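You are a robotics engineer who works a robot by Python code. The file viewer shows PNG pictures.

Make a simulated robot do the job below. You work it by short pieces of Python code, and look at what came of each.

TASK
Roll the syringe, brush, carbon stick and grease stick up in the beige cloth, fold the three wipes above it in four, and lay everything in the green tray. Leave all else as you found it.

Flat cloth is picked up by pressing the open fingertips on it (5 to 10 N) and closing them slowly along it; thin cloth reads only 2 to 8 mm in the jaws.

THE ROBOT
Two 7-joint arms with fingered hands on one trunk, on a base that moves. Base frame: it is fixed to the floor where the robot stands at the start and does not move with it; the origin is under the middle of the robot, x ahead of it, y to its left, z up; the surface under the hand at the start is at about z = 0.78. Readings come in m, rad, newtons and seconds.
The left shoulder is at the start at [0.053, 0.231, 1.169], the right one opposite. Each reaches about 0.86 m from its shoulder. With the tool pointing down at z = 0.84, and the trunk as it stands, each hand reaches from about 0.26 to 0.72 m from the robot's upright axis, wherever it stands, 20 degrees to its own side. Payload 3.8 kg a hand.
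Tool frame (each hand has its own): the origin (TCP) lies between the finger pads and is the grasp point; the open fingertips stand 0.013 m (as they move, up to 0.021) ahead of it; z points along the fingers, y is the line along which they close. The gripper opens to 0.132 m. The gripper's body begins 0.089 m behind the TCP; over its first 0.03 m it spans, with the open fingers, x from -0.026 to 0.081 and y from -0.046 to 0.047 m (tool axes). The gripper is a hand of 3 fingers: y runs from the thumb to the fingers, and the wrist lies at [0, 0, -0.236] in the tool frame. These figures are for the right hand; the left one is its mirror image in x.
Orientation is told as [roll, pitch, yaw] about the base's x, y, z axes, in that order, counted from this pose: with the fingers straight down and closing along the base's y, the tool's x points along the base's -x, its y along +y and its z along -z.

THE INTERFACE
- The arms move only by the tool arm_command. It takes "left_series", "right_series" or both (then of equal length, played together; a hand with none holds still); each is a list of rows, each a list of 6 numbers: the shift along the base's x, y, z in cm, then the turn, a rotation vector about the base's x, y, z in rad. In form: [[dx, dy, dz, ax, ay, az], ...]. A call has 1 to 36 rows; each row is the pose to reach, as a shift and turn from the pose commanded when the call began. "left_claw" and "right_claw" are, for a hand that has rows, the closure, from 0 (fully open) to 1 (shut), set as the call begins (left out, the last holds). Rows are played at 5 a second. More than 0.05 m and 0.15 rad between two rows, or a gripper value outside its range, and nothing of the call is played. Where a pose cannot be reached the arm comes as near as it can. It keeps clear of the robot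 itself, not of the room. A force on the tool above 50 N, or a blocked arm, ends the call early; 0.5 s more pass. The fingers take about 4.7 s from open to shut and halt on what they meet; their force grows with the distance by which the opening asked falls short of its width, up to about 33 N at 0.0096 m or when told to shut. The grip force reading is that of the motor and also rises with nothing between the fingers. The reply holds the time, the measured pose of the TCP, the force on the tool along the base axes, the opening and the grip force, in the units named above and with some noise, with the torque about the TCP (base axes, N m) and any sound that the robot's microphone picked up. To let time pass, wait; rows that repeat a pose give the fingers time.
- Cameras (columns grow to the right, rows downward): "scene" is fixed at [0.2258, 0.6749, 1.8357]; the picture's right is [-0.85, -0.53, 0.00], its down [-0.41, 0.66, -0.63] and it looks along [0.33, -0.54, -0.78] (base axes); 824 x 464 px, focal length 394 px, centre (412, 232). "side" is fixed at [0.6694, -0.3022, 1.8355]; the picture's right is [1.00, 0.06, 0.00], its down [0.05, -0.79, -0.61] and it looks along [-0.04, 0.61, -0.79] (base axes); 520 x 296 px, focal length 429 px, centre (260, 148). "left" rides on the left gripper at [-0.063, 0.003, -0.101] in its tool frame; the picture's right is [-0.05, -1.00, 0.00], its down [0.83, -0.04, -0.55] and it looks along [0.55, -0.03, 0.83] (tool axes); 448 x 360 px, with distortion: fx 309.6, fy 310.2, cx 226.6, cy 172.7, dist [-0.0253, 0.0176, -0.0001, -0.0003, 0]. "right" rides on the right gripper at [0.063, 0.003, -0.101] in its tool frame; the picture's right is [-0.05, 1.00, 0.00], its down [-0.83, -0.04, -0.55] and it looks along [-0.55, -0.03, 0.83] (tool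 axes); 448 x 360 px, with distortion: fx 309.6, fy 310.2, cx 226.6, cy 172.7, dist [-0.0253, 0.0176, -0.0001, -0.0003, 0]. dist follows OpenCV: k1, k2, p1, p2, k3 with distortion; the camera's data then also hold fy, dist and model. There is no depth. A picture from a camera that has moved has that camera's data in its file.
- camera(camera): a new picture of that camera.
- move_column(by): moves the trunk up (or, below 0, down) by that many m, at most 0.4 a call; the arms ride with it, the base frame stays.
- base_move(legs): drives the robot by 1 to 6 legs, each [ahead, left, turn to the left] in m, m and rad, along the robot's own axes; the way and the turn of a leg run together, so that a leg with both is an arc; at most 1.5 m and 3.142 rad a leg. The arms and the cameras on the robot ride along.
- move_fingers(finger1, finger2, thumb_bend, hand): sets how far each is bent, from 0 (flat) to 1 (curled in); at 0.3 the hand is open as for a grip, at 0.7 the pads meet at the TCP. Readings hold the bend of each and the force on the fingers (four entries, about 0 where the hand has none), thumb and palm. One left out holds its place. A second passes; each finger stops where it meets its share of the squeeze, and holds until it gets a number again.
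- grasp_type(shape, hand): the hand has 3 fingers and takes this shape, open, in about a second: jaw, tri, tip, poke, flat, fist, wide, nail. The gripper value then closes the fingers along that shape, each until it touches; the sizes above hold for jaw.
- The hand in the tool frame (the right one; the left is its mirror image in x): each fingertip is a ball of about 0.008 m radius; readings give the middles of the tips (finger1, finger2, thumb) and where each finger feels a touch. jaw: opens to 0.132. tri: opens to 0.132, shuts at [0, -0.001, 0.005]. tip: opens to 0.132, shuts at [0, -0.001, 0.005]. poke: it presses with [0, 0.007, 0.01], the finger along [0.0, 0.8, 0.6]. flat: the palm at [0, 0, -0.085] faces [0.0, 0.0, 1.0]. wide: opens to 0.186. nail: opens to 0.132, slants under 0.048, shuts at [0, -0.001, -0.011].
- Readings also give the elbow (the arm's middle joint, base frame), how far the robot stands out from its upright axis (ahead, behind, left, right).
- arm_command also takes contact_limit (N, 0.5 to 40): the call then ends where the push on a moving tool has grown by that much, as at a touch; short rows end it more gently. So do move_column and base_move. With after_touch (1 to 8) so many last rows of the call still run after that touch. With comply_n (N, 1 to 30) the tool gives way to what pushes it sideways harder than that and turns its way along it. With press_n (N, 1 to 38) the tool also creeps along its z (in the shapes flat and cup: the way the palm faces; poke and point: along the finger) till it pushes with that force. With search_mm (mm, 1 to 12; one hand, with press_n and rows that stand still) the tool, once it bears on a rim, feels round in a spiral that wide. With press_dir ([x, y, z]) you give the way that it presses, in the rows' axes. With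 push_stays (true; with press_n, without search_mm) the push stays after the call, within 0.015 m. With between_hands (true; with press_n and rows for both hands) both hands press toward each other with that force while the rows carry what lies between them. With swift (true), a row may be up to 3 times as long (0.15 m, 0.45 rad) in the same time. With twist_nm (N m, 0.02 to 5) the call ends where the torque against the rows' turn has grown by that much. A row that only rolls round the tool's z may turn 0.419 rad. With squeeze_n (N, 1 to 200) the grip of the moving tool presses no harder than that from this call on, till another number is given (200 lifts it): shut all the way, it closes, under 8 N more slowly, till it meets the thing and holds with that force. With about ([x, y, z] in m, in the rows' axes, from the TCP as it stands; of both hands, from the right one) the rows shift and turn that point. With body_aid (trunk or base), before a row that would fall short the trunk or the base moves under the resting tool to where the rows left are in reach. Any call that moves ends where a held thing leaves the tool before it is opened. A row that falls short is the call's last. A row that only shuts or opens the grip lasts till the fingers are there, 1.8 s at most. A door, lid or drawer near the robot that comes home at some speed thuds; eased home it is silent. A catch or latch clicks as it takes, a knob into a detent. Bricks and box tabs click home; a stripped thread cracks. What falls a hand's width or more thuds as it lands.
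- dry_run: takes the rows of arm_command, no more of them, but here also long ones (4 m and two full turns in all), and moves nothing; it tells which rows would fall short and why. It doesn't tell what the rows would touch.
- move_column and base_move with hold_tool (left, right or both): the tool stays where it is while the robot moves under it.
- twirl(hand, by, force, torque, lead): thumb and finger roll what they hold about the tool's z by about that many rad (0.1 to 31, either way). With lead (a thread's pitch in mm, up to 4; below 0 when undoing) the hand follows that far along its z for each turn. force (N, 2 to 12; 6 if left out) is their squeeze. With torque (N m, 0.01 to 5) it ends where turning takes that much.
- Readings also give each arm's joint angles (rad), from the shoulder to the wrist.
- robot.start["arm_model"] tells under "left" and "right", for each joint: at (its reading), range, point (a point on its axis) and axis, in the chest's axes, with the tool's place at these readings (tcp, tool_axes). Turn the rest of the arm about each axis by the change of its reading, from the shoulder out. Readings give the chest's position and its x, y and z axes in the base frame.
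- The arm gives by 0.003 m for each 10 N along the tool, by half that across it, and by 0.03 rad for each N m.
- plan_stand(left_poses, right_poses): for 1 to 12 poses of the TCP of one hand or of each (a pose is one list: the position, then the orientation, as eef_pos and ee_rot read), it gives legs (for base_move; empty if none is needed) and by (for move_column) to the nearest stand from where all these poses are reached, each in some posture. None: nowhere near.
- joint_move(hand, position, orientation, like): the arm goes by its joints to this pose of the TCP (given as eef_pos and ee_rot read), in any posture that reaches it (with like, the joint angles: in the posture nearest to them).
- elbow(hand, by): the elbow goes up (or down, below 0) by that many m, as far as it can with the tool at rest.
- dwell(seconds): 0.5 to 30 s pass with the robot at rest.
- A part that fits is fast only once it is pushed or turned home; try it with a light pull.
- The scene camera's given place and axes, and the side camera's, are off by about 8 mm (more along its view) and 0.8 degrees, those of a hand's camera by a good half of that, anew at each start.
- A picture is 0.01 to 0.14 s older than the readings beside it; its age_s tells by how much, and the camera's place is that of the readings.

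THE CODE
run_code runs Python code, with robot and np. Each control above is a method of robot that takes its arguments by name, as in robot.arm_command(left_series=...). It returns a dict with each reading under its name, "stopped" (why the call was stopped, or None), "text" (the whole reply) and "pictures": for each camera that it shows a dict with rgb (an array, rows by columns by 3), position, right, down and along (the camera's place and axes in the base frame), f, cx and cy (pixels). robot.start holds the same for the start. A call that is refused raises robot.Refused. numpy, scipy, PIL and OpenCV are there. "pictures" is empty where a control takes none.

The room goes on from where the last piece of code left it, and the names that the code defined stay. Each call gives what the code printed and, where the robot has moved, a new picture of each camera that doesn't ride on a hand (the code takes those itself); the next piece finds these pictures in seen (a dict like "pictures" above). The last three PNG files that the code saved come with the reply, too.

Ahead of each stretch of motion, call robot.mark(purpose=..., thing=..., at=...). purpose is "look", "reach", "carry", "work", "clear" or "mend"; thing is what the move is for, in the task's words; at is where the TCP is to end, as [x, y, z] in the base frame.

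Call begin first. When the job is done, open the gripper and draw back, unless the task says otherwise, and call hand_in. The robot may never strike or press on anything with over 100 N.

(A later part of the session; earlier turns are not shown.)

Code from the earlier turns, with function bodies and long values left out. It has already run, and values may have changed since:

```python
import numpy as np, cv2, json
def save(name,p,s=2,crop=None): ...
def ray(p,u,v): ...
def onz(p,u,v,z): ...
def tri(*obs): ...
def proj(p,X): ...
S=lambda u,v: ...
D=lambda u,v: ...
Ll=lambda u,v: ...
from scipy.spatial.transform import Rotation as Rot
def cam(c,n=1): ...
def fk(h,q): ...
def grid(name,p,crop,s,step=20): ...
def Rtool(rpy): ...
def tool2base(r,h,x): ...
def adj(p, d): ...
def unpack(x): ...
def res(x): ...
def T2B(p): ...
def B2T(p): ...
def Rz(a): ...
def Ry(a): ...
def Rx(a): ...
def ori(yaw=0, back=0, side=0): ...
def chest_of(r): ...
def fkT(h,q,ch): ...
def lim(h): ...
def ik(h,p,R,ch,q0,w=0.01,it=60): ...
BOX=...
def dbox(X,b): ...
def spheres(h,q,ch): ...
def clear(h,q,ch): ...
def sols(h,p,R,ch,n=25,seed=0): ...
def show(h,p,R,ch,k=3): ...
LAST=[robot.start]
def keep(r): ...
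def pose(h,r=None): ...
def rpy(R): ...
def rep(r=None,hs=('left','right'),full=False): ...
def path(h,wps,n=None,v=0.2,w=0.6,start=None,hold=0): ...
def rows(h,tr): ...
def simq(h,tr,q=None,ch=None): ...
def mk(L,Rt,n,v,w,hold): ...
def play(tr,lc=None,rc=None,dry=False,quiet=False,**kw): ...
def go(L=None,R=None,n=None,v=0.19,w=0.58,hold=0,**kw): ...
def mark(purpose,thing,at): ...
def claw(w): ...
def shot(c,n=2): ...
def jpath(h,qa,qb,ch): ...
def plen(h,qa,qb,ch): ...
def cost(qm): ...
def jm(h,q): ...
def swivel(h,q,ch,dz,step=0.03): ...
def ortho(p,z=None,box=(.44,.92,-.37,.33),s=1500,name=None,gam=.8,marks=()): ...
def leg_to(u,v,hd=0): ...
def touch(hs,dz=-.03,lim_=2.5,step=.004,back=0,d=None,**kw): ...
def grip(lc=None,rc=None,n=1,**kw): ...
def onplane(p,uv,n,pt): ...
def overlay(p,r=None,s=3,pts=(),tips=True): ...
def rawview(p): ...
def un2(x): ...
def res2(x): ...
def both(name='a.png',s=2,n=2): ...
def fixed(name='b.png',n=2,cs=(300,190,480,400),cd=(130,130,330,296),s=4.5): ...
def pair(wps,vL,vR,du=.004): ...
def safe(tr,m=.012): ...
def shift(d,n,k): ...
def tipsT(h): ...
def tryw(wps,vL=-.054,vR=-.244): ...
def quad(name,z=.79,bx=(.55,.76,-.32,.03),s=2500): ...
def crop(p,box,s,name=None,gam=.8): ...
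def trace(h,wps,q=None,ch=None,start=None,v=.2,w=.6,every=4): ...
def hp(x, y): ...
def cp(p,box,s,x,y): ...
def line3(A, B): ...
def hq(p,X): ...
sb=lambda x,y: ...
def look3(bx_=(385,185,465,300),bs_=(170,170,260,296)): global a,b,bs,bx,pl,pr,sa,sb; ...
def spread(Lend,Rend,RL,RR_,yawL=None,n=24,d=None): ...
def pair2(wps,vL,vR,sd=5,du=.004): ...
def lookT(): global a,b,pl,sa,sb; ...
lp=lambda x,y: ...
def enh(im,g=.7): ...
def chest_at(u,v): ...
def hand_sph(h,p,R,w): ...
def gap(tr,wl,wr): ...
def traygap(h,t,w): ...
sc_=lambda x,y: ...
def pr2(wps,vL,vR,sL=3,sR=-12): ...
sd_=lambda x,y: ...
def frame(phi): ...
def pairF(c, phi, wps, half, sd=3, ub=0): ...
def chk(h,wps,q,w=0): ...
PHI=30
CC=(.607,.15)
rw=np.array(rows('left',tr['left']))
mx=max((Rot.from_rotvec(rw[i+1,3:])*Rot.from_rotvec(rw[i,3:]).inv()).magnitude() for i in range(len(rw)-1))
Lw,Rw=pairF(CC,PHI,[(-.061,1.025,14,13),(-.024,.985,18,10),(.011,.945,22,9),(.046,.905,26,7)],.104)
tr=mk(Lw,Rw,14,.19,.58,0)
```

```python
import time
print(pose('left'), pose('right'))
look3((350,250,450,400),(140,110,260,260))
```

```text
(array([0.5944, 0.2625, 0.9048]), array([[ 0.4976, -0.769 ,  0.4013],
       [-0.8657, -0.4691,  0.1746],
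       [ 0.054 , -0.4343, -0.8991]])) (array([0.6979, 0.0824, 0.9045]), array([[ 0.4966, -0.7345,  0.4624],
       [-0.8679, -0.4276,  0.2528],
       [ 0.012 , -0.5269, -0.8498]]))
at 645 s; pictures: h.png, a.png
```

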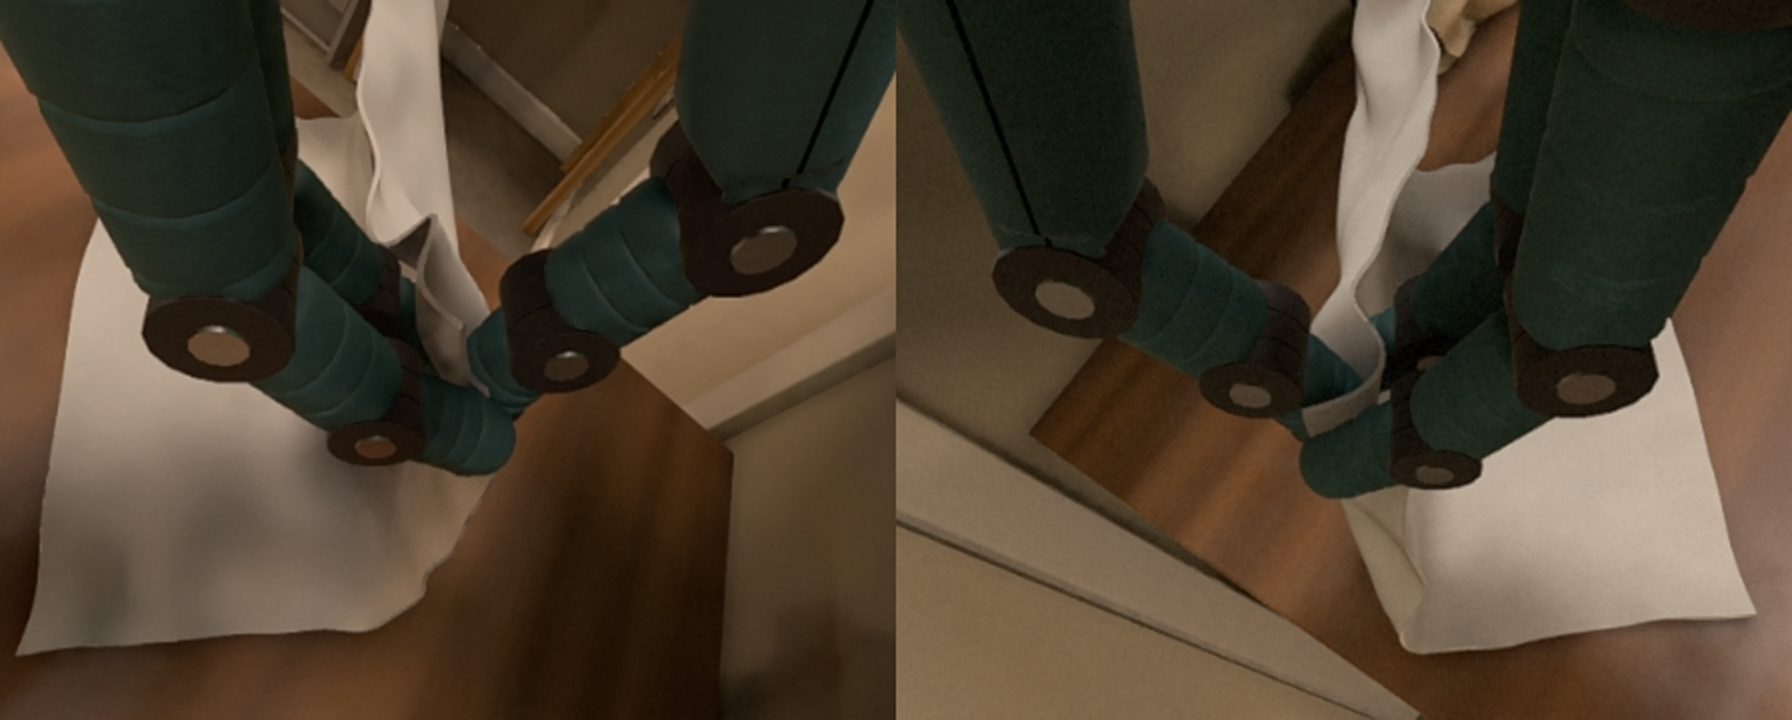

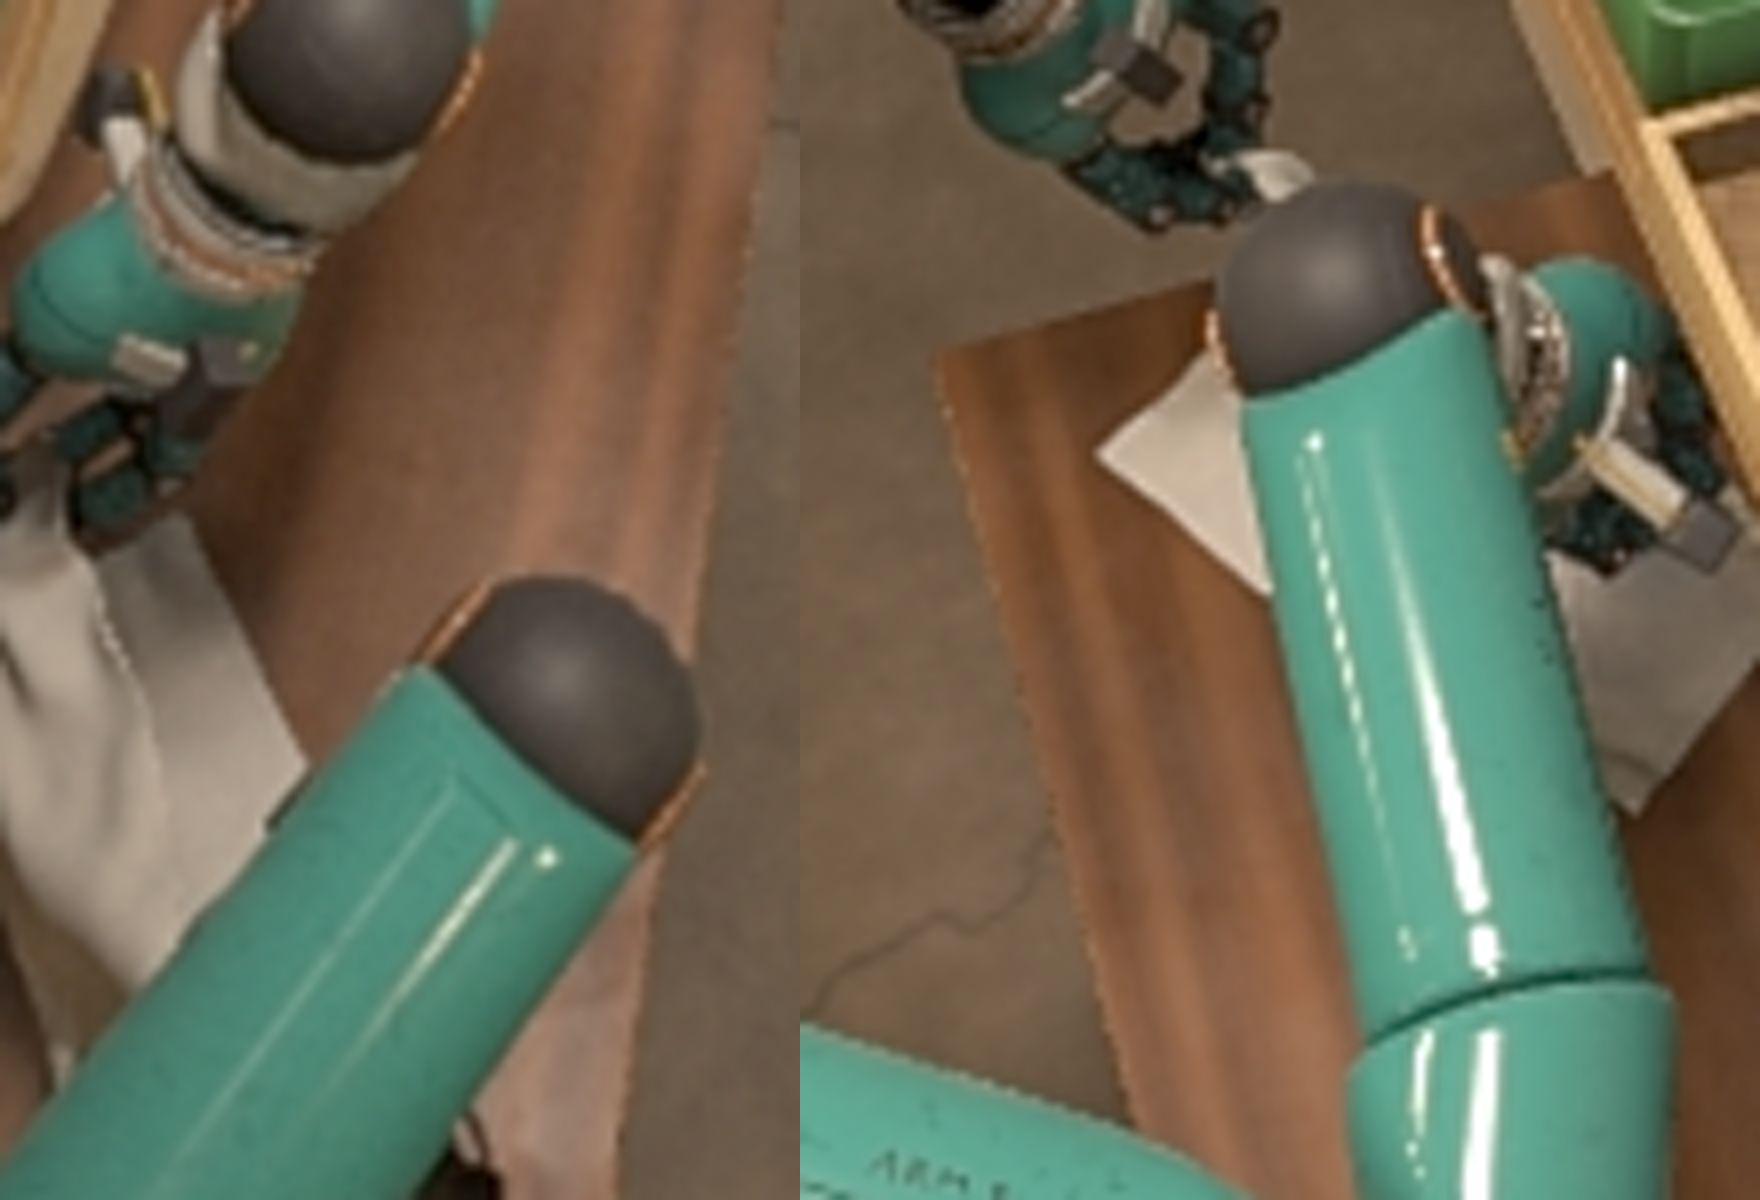

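```python
d,e=frame(PHI);C=np.array([*CC,0])
def se(p): return np.round([(p-C)@d,(p-C)@e],4)
for n_,o in [('R hp',hp(17,656)),('R sb',sb(1637,815)),('L hp',hp(1756,614)),('L sb',sb(1098,455)),('R fold',hp(385,625)),('L fold',hp(1410,650)),('R sa',sa(183,512))]:
    p=onz(*o,.785);print(n_,p.round(4),se(p))
print(se(pose('left')[0]),se(pose('right')[0]))
```

```text
R hp [0.6614 0.0217 0.785 ] [-0.0171 -0.1383]
R sb [0.6627 0.0232 0.785 ] [-0.0152 -0.1377]
L hp [0.5235 0.236  0.785 ] [-0.0293  0.1162]
L sb [0.5222 0.2361 0.785 ] [-0.0304  0.1169]
R fold [0.7466 0.0855 0.785 ] [ 0.0887 -0.1257]
L fold [0.6087 0.2935 0.785 ] [0.0732 0.1234]
R sa [0.6623 0.0209 0.785 ] [-0.0166 -0.1395]
[0.0454 0.1037] [ 0.0449 -0.104 ]
at 645 s; pictures: none, as the robot has not moved
```

```python
def P(s,e_,z): return C+s*d+e_*e+[0,0,z]
def RF(bk,sd,x=0,phi=PHI): return Ry(-x)@Rz(phi)@ori(90,bk,sd)
Lw=[(P(.062,.101,.89),RF(26,3)),(P(.04,.099,.866),RF(24,3)),(P(.012,.098,.834),RF(22,3)),(P(-.009,.098,.807),RF(20,3))]
Rw=[(P(.068,-.107,.888),RF(26,-3,6)),(P(.05,-.109,.865),RF(24,-3,3)),(P(.025,-.11,.834),RF(22,-3)),(P(.005,-.11,.807),RF(20,-3))]
tr=mk(Lw,Rw,14,.19,.58,0);print(safe(tr));play(tr,dry=True)
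rep()
```

```text
sim left 14 (array([ 1.74,  0.67, -1.68,  2.35,  1.01, -1.59, -0.47]), array([0.6 , 0.46, 1.12]), (0.069, 'shelf'), np.float64(0.0002))
  sim right 14 (array([ 1.2 ,  0.95, -1.04,  2.12,  0.98, -1.34, -2.28]), array([ 0.51, -0.28,  1.03]), (0.019, 'shelf'), np.float64(0.0002))
True
left 14 rows; sim (array([ 1.74,  0.67, -1.68,  2.35,  1.01, -1.59, -0.47]), array([0.6 , 0.46, 1.12]), (0.069, 'shelf'), np.float64(0.0002))
right 14 rows; sim (array([ 1.2 ,  0.95, -1.04,  2.12,  0.98, -1.34, -2.28]), array([ 0.51, -0.28,  1.03]), (0.019, 'shelf'), np.float64(0.0002))
every row is in reach
left fingertips at the last pose, as now bent (base frame): [[0.407, 0.434, 0.801], [0.426, 0.419, 0.801], [0.418, 0.429, 0.806]]
right fingertips at the last pose, as now bent (base frame): [[0.602, 0.308, 0.802], [0.581, 0.32, 0.801], [0.594, 0.318, 0.805]]
t 644.8 stopped None 
  left [0.5944 0.2625 0.9048] z [ 0.4   0.17 -0.9 ] y [-0.77 -0.47 -0.43] F [-0.9  0.1  0. ] w 0.0 gf 19.9 ff [0.0, 0.0, 0.0, 0.0, 0.0, 0.0] 
     q [ 1.93  0.86 -1.56  2.42  1.21 -1.64 -0.61] elb [0.58 0.5  1.2 ] (0.074, 'shelf')
  right [0.6979 0.0824 0.9045] z [ 0.46  0.25 -0.85] y [-0.73 -0.43 -0.53] F [ 1.  -0.3 -1.7] w 0.0 gf 20.1 ff [0.1, 0.1, 0.0, 0.0, 0.0, 0.0] 
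     q [ 1.33  0.95 -0.96  2.21  0.93 -1.42 -2.19] elb [ 0.53 -0.27  1.06] (0.032, 'shelf')
  >> left joints allow a turn about the tool's z of: [2.443, -3.665] | right joints allow a turn about the tool's z of: [5.934, -1.92]
at 645 s; pictures: scene, side
```

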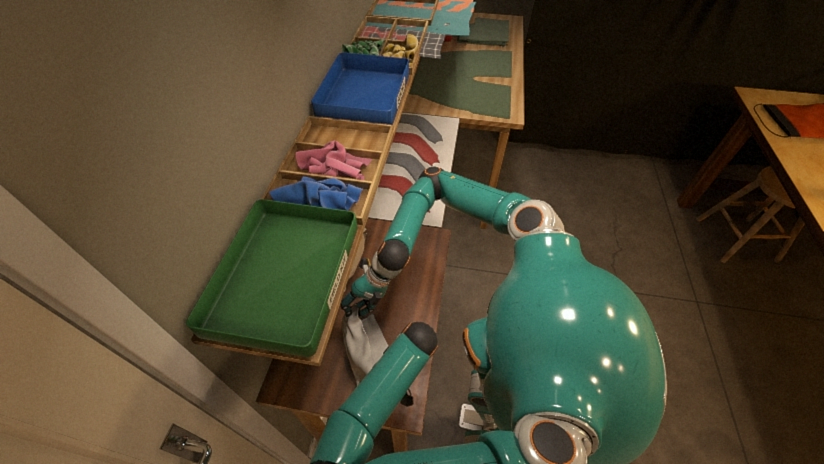

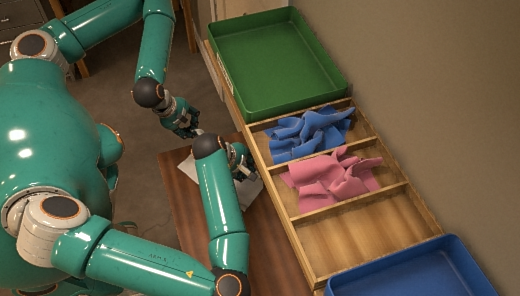

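```python
Rw=[(P(.066,-.107,.888),RF(26,-3,8)),(P(.05,-.109,.865),RF(24,-3,4)),(P(.025,-.11,.834),RF(22,-3)),(P(.005,-.11,.807),RF(20,-3))]
tr=mk(Lw,Rw,14,.19,.58,0)
if safe(tr):
    mark('work','white wipe',Rw[-1][0]);play(tr)
```

```text
sim left 14 (array([ 1.74,  0.67, -1.68,  2.35,  1.01, -1.59, -0.47]), array([0.6 , 0.46, 1.12]), (0.069, 'shelf'), np.float64(0.0002))
  sim right 14 (array([ 1.2 ,  0.95, -1.04,  2.12,  0.98, -1.34, -2.28]), array([ 0.51, -0.28,  1.03]), (0.026, 'shelf'), np.float64(0.0002))
t 647.9 stopped None 
  left [0.5503 0.2299 0.8071] z [ 0.32  0.13 -0.94] y [-0.8  -0.49 -0.35] F [-0.4 -0.   0.2] w 0.0 gf 20.1 ff [0.0, 0.0, 0.0, 0.1, 0.0, 0.0] 
     q [ 1.75  0.66 -1.69  2.35  1.01 -1.59 -0.46] elb [0.6  0.46 1.12] (0.07, 'shelf')
  right [0.6672 0.0573 0.8073] z [ 0.28  0.22 -0.94] y [-0.82 -0.46 -0.35] F [ 0.8 -0.1 -1. ] w 0.0 gf 20.3 ff [0.1, 0.0, 0.0, 0.0, 0.1, 0.0] 
     q [ 1.21  0.96 -1.04  2.12  0.98 -1.34 -2.28] elb [ 0.51 -0.28  1.03] (0.076, 'shelf')
  >> left joints allow a turn about the tool's z of: [3.84, -3.665] | right joints allow a turn about the tool's z of: [6.109, -0.873]
at 648 s; pictures: scene, side
```

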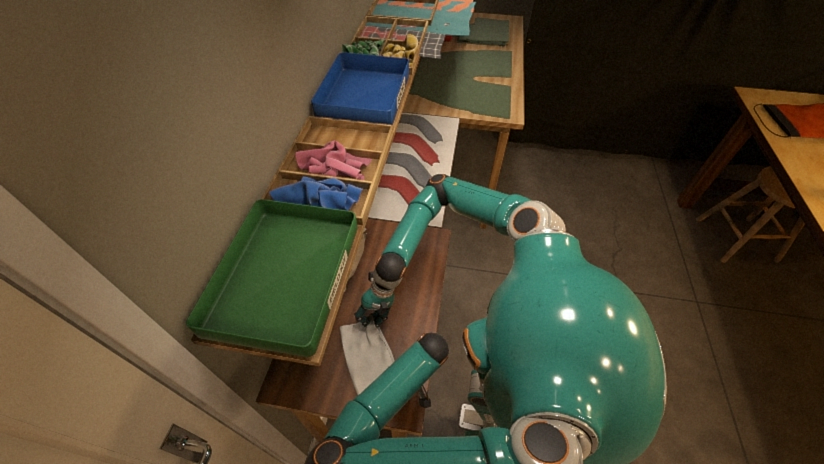

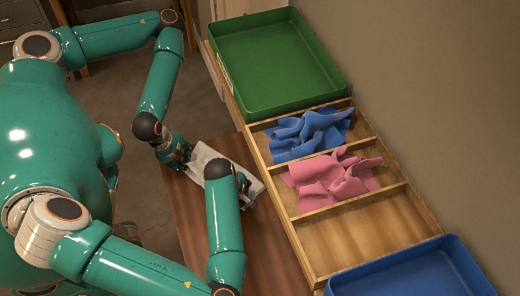

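```python
look3((320,250,450,420),(140,110,280,260))
```

```text
at 648 s; pictures: h.png
```

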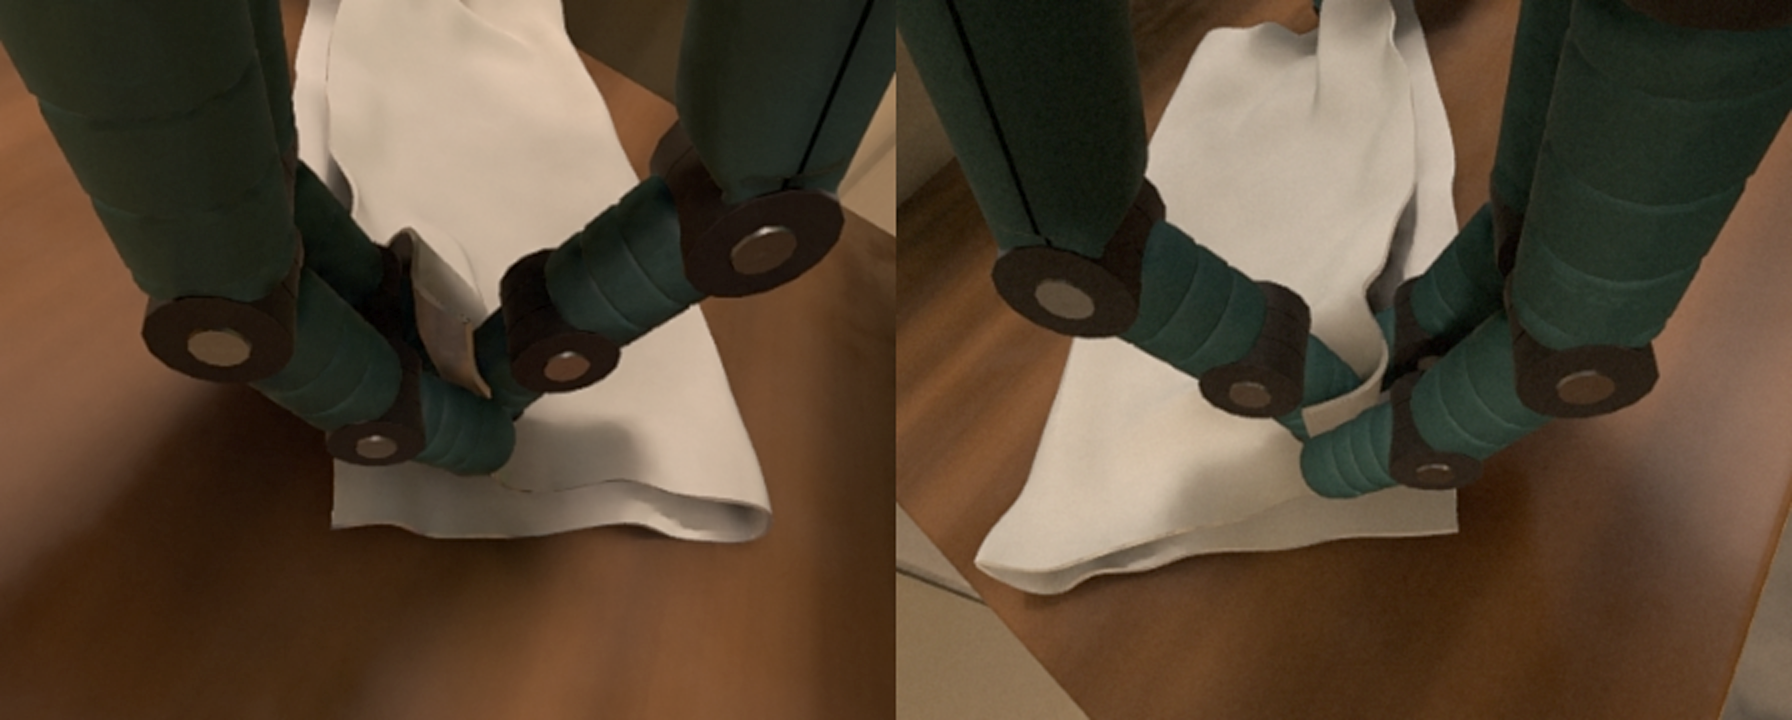

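```python
for n_,o,z in [('R cor',hp(333,528),.785),('R fold',hp(772,515),.79),('L cor',hp(1458,532),.785),('L fold',hp(977,565),.79),('top mid L',hp(1413,150),.789),('bot mid L',hp(1452,160),.785),('fold mid L',hp(1150,150),.79),('top mid R',hp(328,120),.789),('bot mid R',hp(297,100),.785),('fold mid R',hp(635,170),.79)]:
    p=onz(*o,z);print(n_,p.round(4),se(p))
cm=P(.043,-.011,0)
for half,sd in[(.037,8),(.037,7),(.04,6)]:
    Lp,Rp=pairF(cm,PHI-90,[(0,.797,0,0)],half,sd)
    print(half,sd,gap(dict(left=Lp,right=Rp),.055,.055),gap(dict(left=Lp,right=Rp),0,0))
Lp,Rp=pairF(cm,PHI-90,[(0,.825,0,0),(0,.803,0,0)],.037,8)
L1=[(P(-.02,.10,.812),RF(20,3)),(P(-.022,.105,.84),RF(18,3))]
R1=[(P(-.006,-.112,.812),RF(20,-3)),(P(-.008,-.117,.84),RF(18,-3))]
tr=mk(L1,R1,9,.19,.58,0);print(safe(tr))
for h,x,y in(('left',L1,Lp),('right',R1,Rp)):
    q,t=trace(h,x+y,every=3)
```

```text
R cor [0.6606 0.0267 0.785 ] [-0.0153 -0.1336]
R fold [0.7501 0.0883 0.79  ] [ 0.0931 -0.125 ]
L cor [0.5228 0.2381 0.785 ] [-0.0289  0.1184]
L fold [0.6252 0.3013 0.79  ] [0.0914 0.1219]
top mid L [0.5933 0.1344 0.789 ] [-0.0196 -0.0066]
bot mid L [0.5812 0.1326 0.785 ] [-0.031  -0.0022]
fold mid L [0.7159 0.1495 0.79  ] [ 0.094  -0.0549]
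top mid R [0.592  0.1336 0.789 ] [-0.0212 -0.0067]
bot mid R [0.5774 0.14   0.785 ] [-0.0307  0.0061]
fold mid R [0.6823 0.211  0.79  ] [0.0957 0.0152]
0.037 8 (np.float64(0.015), 0) (np.float64(0.015), 0)
0.037 7 (np.float64(0.01), 0) (np.float64(0.01), 0)
0.04 6 (np.float64(0.012), 0) (np.float64(0.012), 0)
  sim left 9 (array([ 1.8 ,  0.7 , -1.61,  2.42,  1.13, -1.6 , -0.45]), array([0.6 , 0.46, 1.14]), (0.068, 'shelf'), np.float64(0.0002))
  sim right 9 (array([ 1.26,  1.01, -1.  ,  2.17,  1.1 , -1.4 , -2.28]), array([ 0.51, -0.29,  1.05]), (0.047, 'shelf'), np.float64(0.0001))
True
   0 [0.543 0.228 0.809] [ 1.75  0.65 -1.68  2.36  1.02 -1.6  -0.44] elb [0.6  0.45 1.12] (0.069, 'shelf') 0.0001
   3 [0.54  0.228 0.84 ] [ 1.81  0.75 -1.62  2.43  1.12 -1.52 -0.65] elb [0.59 0.48 1.15] (0.074, 'shelf') 0.0
   6 [0.569 0.219 0.839] [ 1.83  0.84 -1.62  2.33  1.19 -1.33 -1.14] elb [0.59 0.5  1.16] (0.065, 'shelf') 0.0
   9 [0.612 0.204 0.837] [ 1.85  0.85 -1.62  2.12  1.35 -1.19 -1.71] elb [0.58 0.5  1.17] (0.03, 'shelf') 0.0
   12 [0.655 0.19  0.834] [ 1.85  0.8  -1.61  1.87  1.55 -1.15 -2.3 ] elb [0.59 0.49 1.16] (-0.007, 'shelf') 0.0
   15 [0.68  0.181 0.828] [ 1.82  0.72 -1.58  1.64  1.7  -1.22 -2.82] elb [0.6  0.47 1.15] (-0.017, 'shelf') 0.0
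   18 [0.682 0.18  0.803] [ 1.78  0.68 -1.59  1.56  1.71 -1.21 -2.97] elb [0.6  0.46 1.13] (-0.001, 'shelf') 0.0001
left 19 worst (-0.017, 'shelf')
   0 [0.661 0.053 0.809] [ 1.2   0.97 -1.04  2.15  0.98 -1.34 -2.27] elb [ 0.51 -0.28  1.03] (0.077, 'shelf') 0.0001
   3 [0.657 0.047 0.84 ] [ 1.25  0.98 -0.99  2.16  1.09 -1.45 -2.11] elb [ 0.52 -0.28  1.04] (0.047, 'shelf') 0.0
   6 [0.649 0.067 0.839] [ 1.26  0.87 -0.97  2.15  1.05 -1.56 -1.75] elb [ 0.53 -0.25  1.03] (0.049, 'shelf') 0.0
   9 [0.637 0.096 0.837] [ 1.27  0.74 -0.97  2.12  1.02 -1.68 -1.37] elb [ 0.54 -0.22  1.01] (0.054, 'shelf') 0.0
   12 [0.625 0.125 0.834] [ 1.26  0.61 -0.95  2.07  1.   -1.78 -1.03] elb [ 0.55 -0.18  0.99] (0.058, 'shelf') 0.0
   15 [0.618 0.142 0.828] [ 1.23  0.51 -0.92  2.01  0.97 -1.84 -0.72] elb [ 0.54 -0.16  0.97] (0.059, 'shelf') 0.0
   18 [0.618 0.143 0.803] [ 1.19  0.5  -0.93  1.97  0.92 -1.81 -0.66] elb [ 0.54 -0.16  0.96] (0.076, 'shelf') 0.0001
right 19 worst (0.047, 'shelf')
at 648 s; pictures: none, as the robot has not moved
```

```python
ch=chest_of(LAST[0]);q0=np.array(LAST[0]['left_joint angles']);print(lim('left').T, lim('right').T)
cm=P(.04,-.008,0)
Lp,Rp=pairF(cm,PHI-90,[(0,.825,0,0),(0,.803,0,0)],.037,8)
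for dz in(-.04,-.08,-.12,-.16,-.2):
    q=swivel('left',q0,ch,dz);print(dz,q.round(2),fkT('left',q,ch)[2][3].round(2),clear('left',q,ch))
    q1,t=trace('left',L1+Lp,q=q,every=0);print('   end',q1.round(2),fkT('left',q1,ch)[2][3].round(2))
for q in sols('left',*Lp[-1],ch): print(q.round(2),fkT('left',q,ch)[2][3].round(2),clear('left',q,ch))
print(BOX)
```

```text
[[-1.1519 -0.4014 -2.5656  0.0349 -2.8623 -2.0071 -3.002 ]
 [ 2.9671  2.5656  2.5656  2.5133  2.8623  2.0071  3.002 ]] [[-1.1519 -0.4014 -2.5656  0.0349 -2.8623 -2.0071 -3.002 ]
 [ 2.9671  2.5656  2.5656  2.5133  2.8623  2.0071  3.002 ]]
-0.04 [ 1.61  0.67 -1.56  2.35  0.97 -1.71 -0.54] [0.59 0.47 1.08] (0.08, 'table')
left 19 worst (-0.004, 'shelf')
   end [ 1.7   0.68 -1.47  1.58  1.62 -1.3  -2.95] [0.59 0.47 1.11]
-0.08 [ 1.48  0.66 -1.44  2.35  0.92 -1.82 -0.63] [0.58 0.48 1.04] (0.08, 'table')
left 19 worst (0.007, 'shelf')
   end [ 1.61  0.67 -1.35  1.58  1.54 -1.39 -2.95] [0.59 0.47 1.09]
-0.12 [ 1.33  0.63 -1.3   2.34  0.84 -1.95 -0.74] [0.56 0.48 1.  ] (0.08, 'table')
left 19 worst (0.017, 'shelf')
   end [ 1.53  0.65 -1.23  1.58  1.47 -1.48 -2.95] [0.58 0.47 1.06]
-0.16 [ 1.28  0.61 -1.26  2.34  0.81 -1.99 -0.77] [0.55 0.48 0.99] (0.08, 'table')
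left 19 worst (0.017, 'shelf')
   end [ 1.53  0.65 -1.24  1.58  1.47 -1.48 -2.95] [0.58 0.47 1.06]
-0.2 [ 1.28  0.61 -1.26  2.34  0.81 -1.99 -0.77] [0.55 0.48 0.99] (0.08, 'table')
left 19 worst (0.017, 'shelf')
   end [ 1.53  0.65 -1.24  1.58  1.47 -1.48 -2.95] [0.58 0.47 1.06]
[ 1.39  0.58 -1.02  1.58  1.32 -1.65 -2.98] [0.57 0.46 1.02] (0.053, 'shelf')
[ 1.39  0.58 -1.02  1.58  1.32 -1.65 -2.98] [0.57 0.46 1.02] (0.053, 'shelf')
[ 1.39  0.58 -1.02  1.58  1.32 -1.65 -2.98] [0.57 0.46 1.02] (0.053, 'shelf')
[ 1.39  0.58 -1.02  1.58  1.32 -1.65 -2.98] [0.57 0.46 1.02] (0.053, 'shelf')
[ 1.39  0.58 -1.02  1.58  1.32 -1.65 -2.98] [0.57 0.46 1.02] (0.053, 'shelf')
[ 1.39  0.58 -1.02  1.58  1.32 -1.65 -2.98] [0.57 0.46 1.02] (0.053, 'shelf')
[ 1.39  0.58 -1.02  1.58  1.32 -1.64 -2.98] [0.57 0.46 1.02] (0.053, 'shelf')
[ 1.41  0.59 -1.05  1.58  1.34 -1.62 -2.98] [0.57 0.47 1.03] (0.052, 'shelf')
[ 1.41  0.59 -1.05  1.58  1.34 -1.62 -2.98] [0.57 0.47 1.03] (0.051, 'shelf')
[ 1.45  0.61 -1.1   1.58  1.38 -1.58 -2.97] [0.58 0.47 1.04] (0.047, 'shelf')
[ 1.47  0.62 -1.15  1.58  1.41 -1.55 -2.96] [0.58 0.47 1.05] (0.044, 'shelf')
[ 1.59  0.67 -1.32  1.58  1.53 -1.41 -2.95] [0.59 0.47 1.08] (0.027, 'shelf')
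{'shelf': ([0.66, -2, 1.135], [0.92, 0.315, 1.186]), 'tray': ([0.668, 0, 1.16], [0.9, 0.312, 1.217]), 'btray': ([0.668, -0.66, 1.16], [0.9, -0.35, 1.217]), 'wall': ([0.902, -3, 0], [2, 3, 3]), 'table': ([0.473, -1.2, 0.7], [0.92, 0.308, 0.782])}
at 648 s; pictures: none, as the robot has not moved
```

```python
mark('clear','white wipe',P(-.008,-.115,.835))
rep(keep(robot.elbow(hand='left',by=-.10)),('left',))
L1=[(P(-.016,.099,.809),RF(20,3)),(P(-.022,.102,.816),RF(19,3)),(P(-.022,.104,.835),RF(16,3))]
R1=[(P(-.002,-.111,.809),RF(20,-3)),(P(-.008,-.113,.816),RF(19,-3)),(P(-.008,-.115,.835),RF(16,-3))]
tr=mk(L1,R1,10,.19,.58,0)
if safe(tr): play(tr,lc=claw(.054),rc=claw(.054))
```

```text
t 649.1 stopped None 
  left [0.5507 0.23   0.8073] z [ 0.32  0.13 -0.94] y [-0.8  -0.49 -0.35] F [-0.5  0.   0.4] w 0.0 gf 20.2 ff [0.0, 0.0, 0.0, 0.1, 0.0, 0.1] 
     q [ 1.4   0.65 -1.37  2.35  0.88 -1.89 -0.68] elb [0.57 0.48 1.02] (0.08, 'table')
  sim left 10 (array([ 1.41,  0.67, -1.27,  2.41,  1.01, -1.9 , -0.67]), array([0.57, 0.49, 1.03]), (0.081, 'table'), np.float64(0.0001))
  sim right 10 (array([ 1.27,  0.98, -1.01,  2.14,  1.12, -1.42, -2.29]), array([ 0.52, -0.28,  1.05]), (0.045, 'shelf'), np.float64(0.0001))
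t 651.4 stopped None 
  left [0.5356 0.2289 0.8345] z [ 0.26  0.1  -0.96] y [-0.82 -0.5  -0.28] F [-0.4 -0.1  0.3] w 0.0548 gf 0.1 ff [0.0, 0.0, 0.1, 0.0, 0.1, 0.0] 
     q [ 1.58  0.71 -1.42  2.41  1.08 -1.74 -0.57] elb [0.58 0.48 1.08] (0.093, 'shelf')
  right [0.6576 0.0465 0.8346] z [ 0.22  0.18 -0.96] y [-0.84 -0.46 -0.28] F [ 0.7 -0.5 -1. ] w 0.0536 gf 0.1 ff [0.0, 0.0, 0.1, 0.0, 0.0, 0.0] 
     q [ 1.26  0.98 -1.01  2.14  1.12 -1.42 -2.28] elb [ 0.52 -0.28  1.05] (0.046, 'shelf')
  >> left joints allow a turn about the tool's z of: [4.014, -3.665] | right joints allow a turn about the tool's z of: [5.76, -0.698]
at 651 s; pictures: scene, side
```

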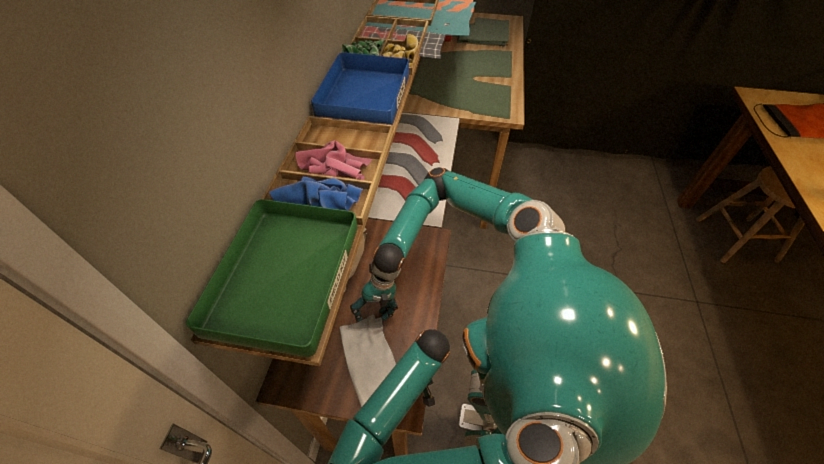

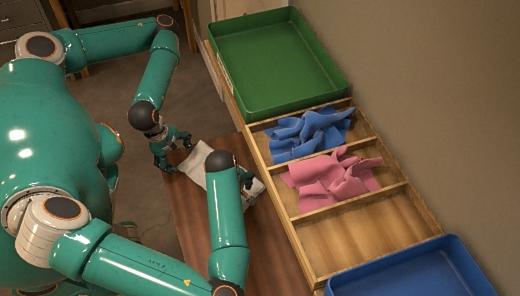

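```python
look3((320,250,450,420),(140,110,280,260))
```

```text
at 651 s; pictures: h.png
```

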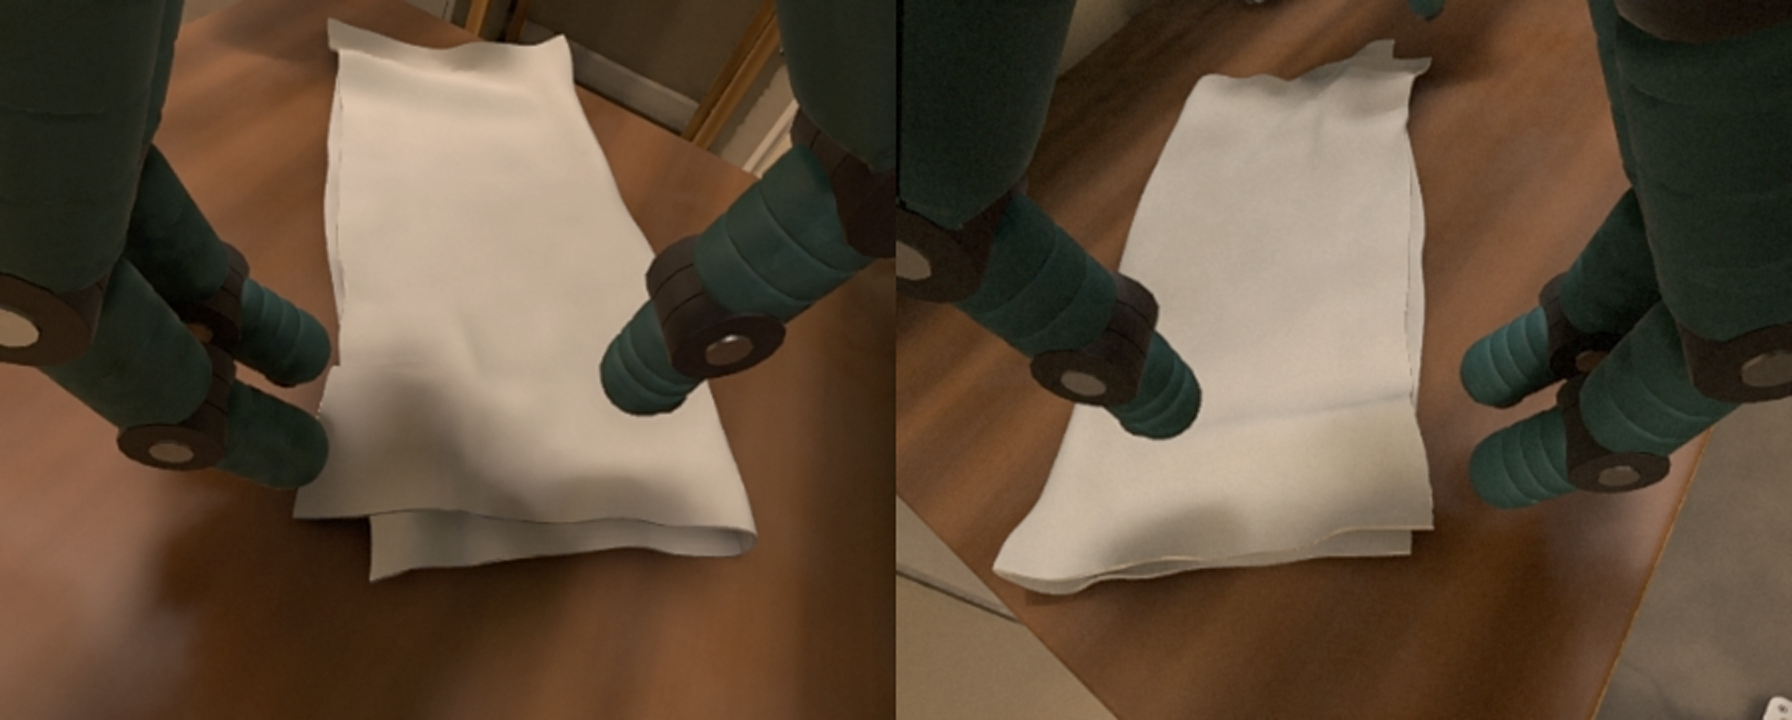

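```python
for n_,o,z in [('R bot',hp(371,581),.785),('R top',hp(294,517),.79),('R fold',hp(757,540),.79),('L bot',hp(1411,554),.785),('L top',hp(1433,528),.79),('L fold',hp(993,570),.79),('top mid L',hp(1412,240),.789),('fold mid L',hp(1132,230),.789),('top mid R',hp(336,210),.789),('fold mid R',hp(640,225),.789)]:
    p=onz(*o,z);print(n_,p.round(4),se(p))
cm=P(.036,-.004,0)
def pinchposes(cm,z,phi=PHI-90,half=.038,sL=5,sR=-10):
    d_,e_=frame(phi);c=np.array([cm[0],cm[1],z])
    return (c+half*e_,Rz(phi)@ori(90,0,sL)),(c-half*e_,Rz(phi)@ori(90,0,sR))
Lp=[pinchposes(cm,z)[0] for z in(.82,.803)];Rp=[pinchposes(cm,z)[1] for z in(.82,.803)]
tr=mk(Lp,Rp,None,.19,.58,0);print(len(tr['left']),gap(tr,.054,.054))
q,t=trace('left',Lp,every=2)
for i,(p,R) in enumerate(tr['left']): print(i,p.round(3),gap({k:v[i:i+1] for k,v in tr.items()},.054,.054)[0])
```

```text
R bot [0.6606 0.0212 0.785 ] [-0.018  -0.1384]
R top [0.6382 0.023  0.79  ] [-0.0365 -0.1256]
R fold [0.7499 0.085  0.79  ] [ 0.0913 -0.1277]
L bot [0.5228 0.2381 0.785 ] [-0.0289  0.1184]
L top [0.5196 0.2312 0.79  ] [-0.0351  0.114 ]
L fold [0.6255 0.3021 0.79  ] [0.0921 0.1225]
top mid L [0.5773 0.1438 0.789 ] [-0.0288  0.0095]
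fold mid L [0.7004 0.1745 0.789 ] [ 0.0931 -0.0254]
top mid R [0.5897 0.1222 0.789 ] [-0.0289 -0.0154]
fold mid R [0.686  0.2045 0.789 ] [0.0957 0.0077]
18 (np.float64(0.003), 9)
   0 [0.539 0.228 0.834] [ 1.59  0.71 -1.42  2.4   1.08 -1.73 -0.6 ] elb [0.58 0.48 1.08] (0.091, 'shelf') 0.0001
   2 [0.564 0.219 0.834] [ 1.61  0.75 -1.42  2.32  1.1  -1.63 -0.85] elb [0.58 0.49 1.09] (0.08, 'shelf') 0.0
   4 [0.594 0.209 0.834] [ 1.64  0.78 -1.41  2.21  1.16 -1.52 -1.18] elb [0.58 0.5  1.11] (0.062, 'shelf') 0.0
   6 [0.62  0.201 0.833] [ 1.66  0.8  -1.41  2.1   1.22 -1.43 -1.51] elb [0.58 0.5  1.11] (0.043, 'shelf') 0.0
   8 [0.64  0.194 0.832] [ 1.67  0.79 -1.41  1.99  1.3  -1.37 -1.83] elb [0.58 0.5  1.12] (0.026, 'shelf') 0.0
   10 [0.656 0.189 0.83 ] [ 1.68  0.77 -1.42  1.89  1.39 -1.34 -2.14] elb [0.59 0.49 1.12] (0.013, 'shelf') 0.0
   12 [0.667 0.186 0.827] [ 1.69  0.75 -1.42  1.79  1.46 -1.33 -2.44] elb [0.59 0.48 1.12] (0.006, 'shelf') 0.0
   14 [0.672 0.184 0.823] [ 1.69  0.72 -1.42  1.7   1.53 -1.35 -2.72] elb [0.59 0.48 1.12] (0.005, 'shelf') 0.0
   16 [0.673 0.184 0.811] [ 1.68  0.69 -1.43  1.65  1.54 -1.35 -2.88] elb [0.59 0.47 1.11] (0.01, 'shelf') 0.0001
   17 [0.673 0.184 0.803] [ 1.67  0.69 -1.43  1.64  1.53 -1.34 -2.88] elb [0.59 0.47 1.1 ] (0.016, 'shelf') 0.0001
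left 18 worst (0.004, 'shelf')
0 [0.539 0.228 0.834] 0.129
1 [0.549 0.225 0.834] 0.114
2 [0.564 0.219 0.834] 0.091
3 [0.58  0.214 0.834] 0.068
4 [0.594 0.209 0.834] 0.049
5 [0.608 0.205 0.834] 0.032
6 [0.62  0.201 0.833] 0.018
7 [0.631 0.198 0.833] 0.009
8 [0.64  0.194 0.832] 0.004
9 [0.649 0.192 0.831] 0.003
10 [0.656 0.189 0.83 ] 0.005
11 [0.662 0.187 0.829] 0.008
12 [0.667 0.186 0.827] 0.01
13 [0.67  0.185 0.825] 0.012
14 [0.672 0.184 0.823] 0.013
15 [0.673 0.184 0.821] 0.014
16 [0.673 0.184 0.811] 0.015
17 [0.673 0.184 0.803] 0.015
at 651 s; pictures: none, as the robot has not moved
```

```python
cm=P(.0325,-.006,0)
mL,mR=pinchposes(cm,.826,phi=PHI-42,half=.066,sL=5,sR=-7)
tr=mk([mL],[mR],None,.19,.58,0);print(len(tr['left']),gap(tr,.054,.054),safe(tr))
print(mL[0],mR[0])
if safe(tr) and gap(tr,.054,.054)[0]>.01:
    mark('reach','white wipe',pinchposes(cm,.797)[1][0]);play(tr)
    rep(keep(robot.elbow(hand='left',by=-.08)),('left',))
    Lp=[pinchposes(cm,z)[0] for z in(.815,.802)];Rp=[pinchposes(cm,z)[1] for z in(.815,.802)]
    tr=mk(Lp,Rp,None,.19,.58,0);print(len(tr['left']),gap(tr,.054,.054),safe(tr))
```

```text
sim left 10 (array([ 1.61,  0.88, -1.36,  1.9 ,  1.46, -1.34, -1.98]), array([0.57, 0.53, 1.11]), (0.017, 'shelf'), np.float64(0.0))
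  sim right 10 (array([ 1.28,  0.74, -0.97,  2.01,  1.21, -1.64, -1.52]), array([ 0.54, -0.22,  1.01]), (0.04, 'shelf'), np.float64(0.0))
10 (np.float64(0.064), 9) True
[0.6519 0.2256 0.826 ] [0.6244 0.0965 0.826 ]
  sim left 10 (array([ 1.61,  0.88, -1.36,  1.9 ,  1.46, -1.34, -1.98]), array([0.57, 0.53, 1.11]), (0.017, 'shelf'), np.float64(0.0))
  sim right 10 (array([ 1.28,  0.74, -0.97,  2.01,  1.21, -1.64, -1.52]), array([ 0.54, -0.22,  1.01]), (0.04, 'shelf'), np.float64(0.0))
t 653.8 stopped None 
  left [0.652  0.2253 0.8266] z [-0.02 -0.09 -1.  ] y [-0.98  0.21 -0.  ] F [-0.5  0.   0.4] w 0.0548 gf 0.0 ff [0.0, 0.1, 0.0, 0.0, 0.0, 0.0] 
     q [ 1.6   0.88 -1.35  1.89  1.46 -1.34 -1.99] elb [0.57 0.53 1.11] (0.018, 'shelf')
  right [0.6239 0.0967 0.8268] z [ 0.02  0.12 -0.99] y [-0.98  0.21  0.  ] F [ 0.9 -0.6 -0.2] w 0.0536 gf 0.0 ff [0.1, 0.0, 0.0, 0.0, 0.1, 0.0] 
     q [ 1.27  0.74 -0.96  2.01  1.21 -1.65 -1.53] elb [ 0.54 -0.22  1.01] (0.039, 'shelf')
  >> left joints allow a turn about the tool's z of: [0.873, -5.236] | right joints allow a turn about the tool's z of: [4.712, -1.571]
t 655.0 stopped None 
  left [0.6517 0.2261 0.826 ] z [-0.02 -0.09 -1.  ] y [-0.98  0.21 -0.  ] F [-0.5 -0.4  0.3] w 0.0548 gf 0.0 ff [0.0, 0.1, 0.1, 0.0, 0.0, 0.0] 
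     q [ 1.35  0.78 -1.02  1.89  1.31 -1.6  -2.03] elb [0.55 0.53 1.04] (0.029, 'shelf')
  sim left 10 (array([ 1.46,  0.62, -1.15,  1.64,  1.34, -1.57, -2.9 ]), array([0.58, 0.47, 1.04]), (0.029, 'shelf'), np.float64(0.0002))
  sim right 10 (array([ 1.19,  0.54, -0.99,  2.05,  0.91, -1.77, -0.59]), array([ 0.54, -0.17,  0.96]), (0.045, 'shelf'), np.float64(0.0))
10 (np.float64(0.014), 7) True
at 655 s; pictures: scene, side
```

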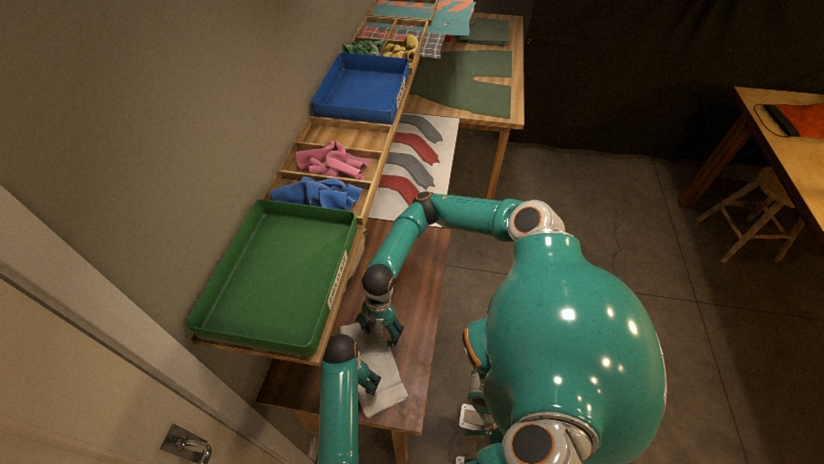

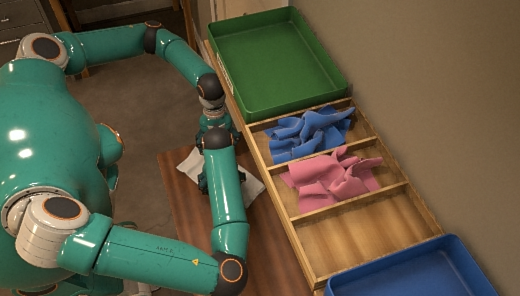

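```python
Lp=[pinchposes(cm,z)[0] for z in(.813,.80)];Rp=[pinchposes(cm,z)[1] for z in(.813,.80)]
tr=mk(Lp,Rp,11,.19,.58,0)
if safe(tr): play(tr)
look3((320,250,450,420),(140,110,280,260))
for h in('left','right'): print(h,[ (se(t).tolist(),round(t[2],4)) for t in tipsT(h)])
```

```text
sim left 11 (array([ 1.46,  0.62, -1.15,  1.64,  1.34, -1.56, -2.9 ]), array([0.58, 0.47, 1.04]), (0.029, 'shelf'), np.float64(0.0002))
  sim right 11 (array([ 1.19,  0.54, -0.99,  2.04,  0.91, -1.77, -0.59]), array([ 0.53, -0.17,  0.96]), (0.045, 'shelf'), np.float64(0.0001))
t 657.5 stopped None 
  left [0.671  0.1795 0.8003] z [-0.08 -0.04 -1.  ] y [-0.5   0.87  0.  ] F [-0.5 -0.1  0.4] w 0.0548 gf 0.1 ff [0.0, 0.0, 0.1, 0.0, 0.0, 0.0] 
     q [ 1.46  0.61 -1.15  1.62  1.34 -1.57 -2.91] elb [0.58 0.47 1.04] (0.047, 'shelf')
  right [0.6053 0.1416 0.8   ] z [ 0.15  0.09 -0.99] y [-0.5   0.87  0.  ] F [ 0.7 -1.1  0.2] w 0.0536 gf 0.0 ff [0.0, 0.0, 0.1, 0.0, 0.1, 0.0] 
     q [ 1.23  0.56 -1.03  2.04  0.94 -1.73 -0.57] elb [ 0.54 -0.17  0.97] (0.079, 'table')
  >> left joints allow a turn about the tool's z of: [0.0, -6.109] | right joints allow a turn about the tool's z of: [3.84, -2.793]
left [([0.0819, 0.0291], np.float64(0.7942)), ([0.0579, 0.0287], np.float64(0.796)), ([0.0695, -0.0434], np.float64(0.7965))]
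right [([-0.0164, 0.0288], np.float64(0.7925)), ([0.007, 0.0283], np.float64(0.7967)), ([-0.0048, -0.0418], np.float64(0.7958))]
at 658 s; pictures: scene, side, h.png
```

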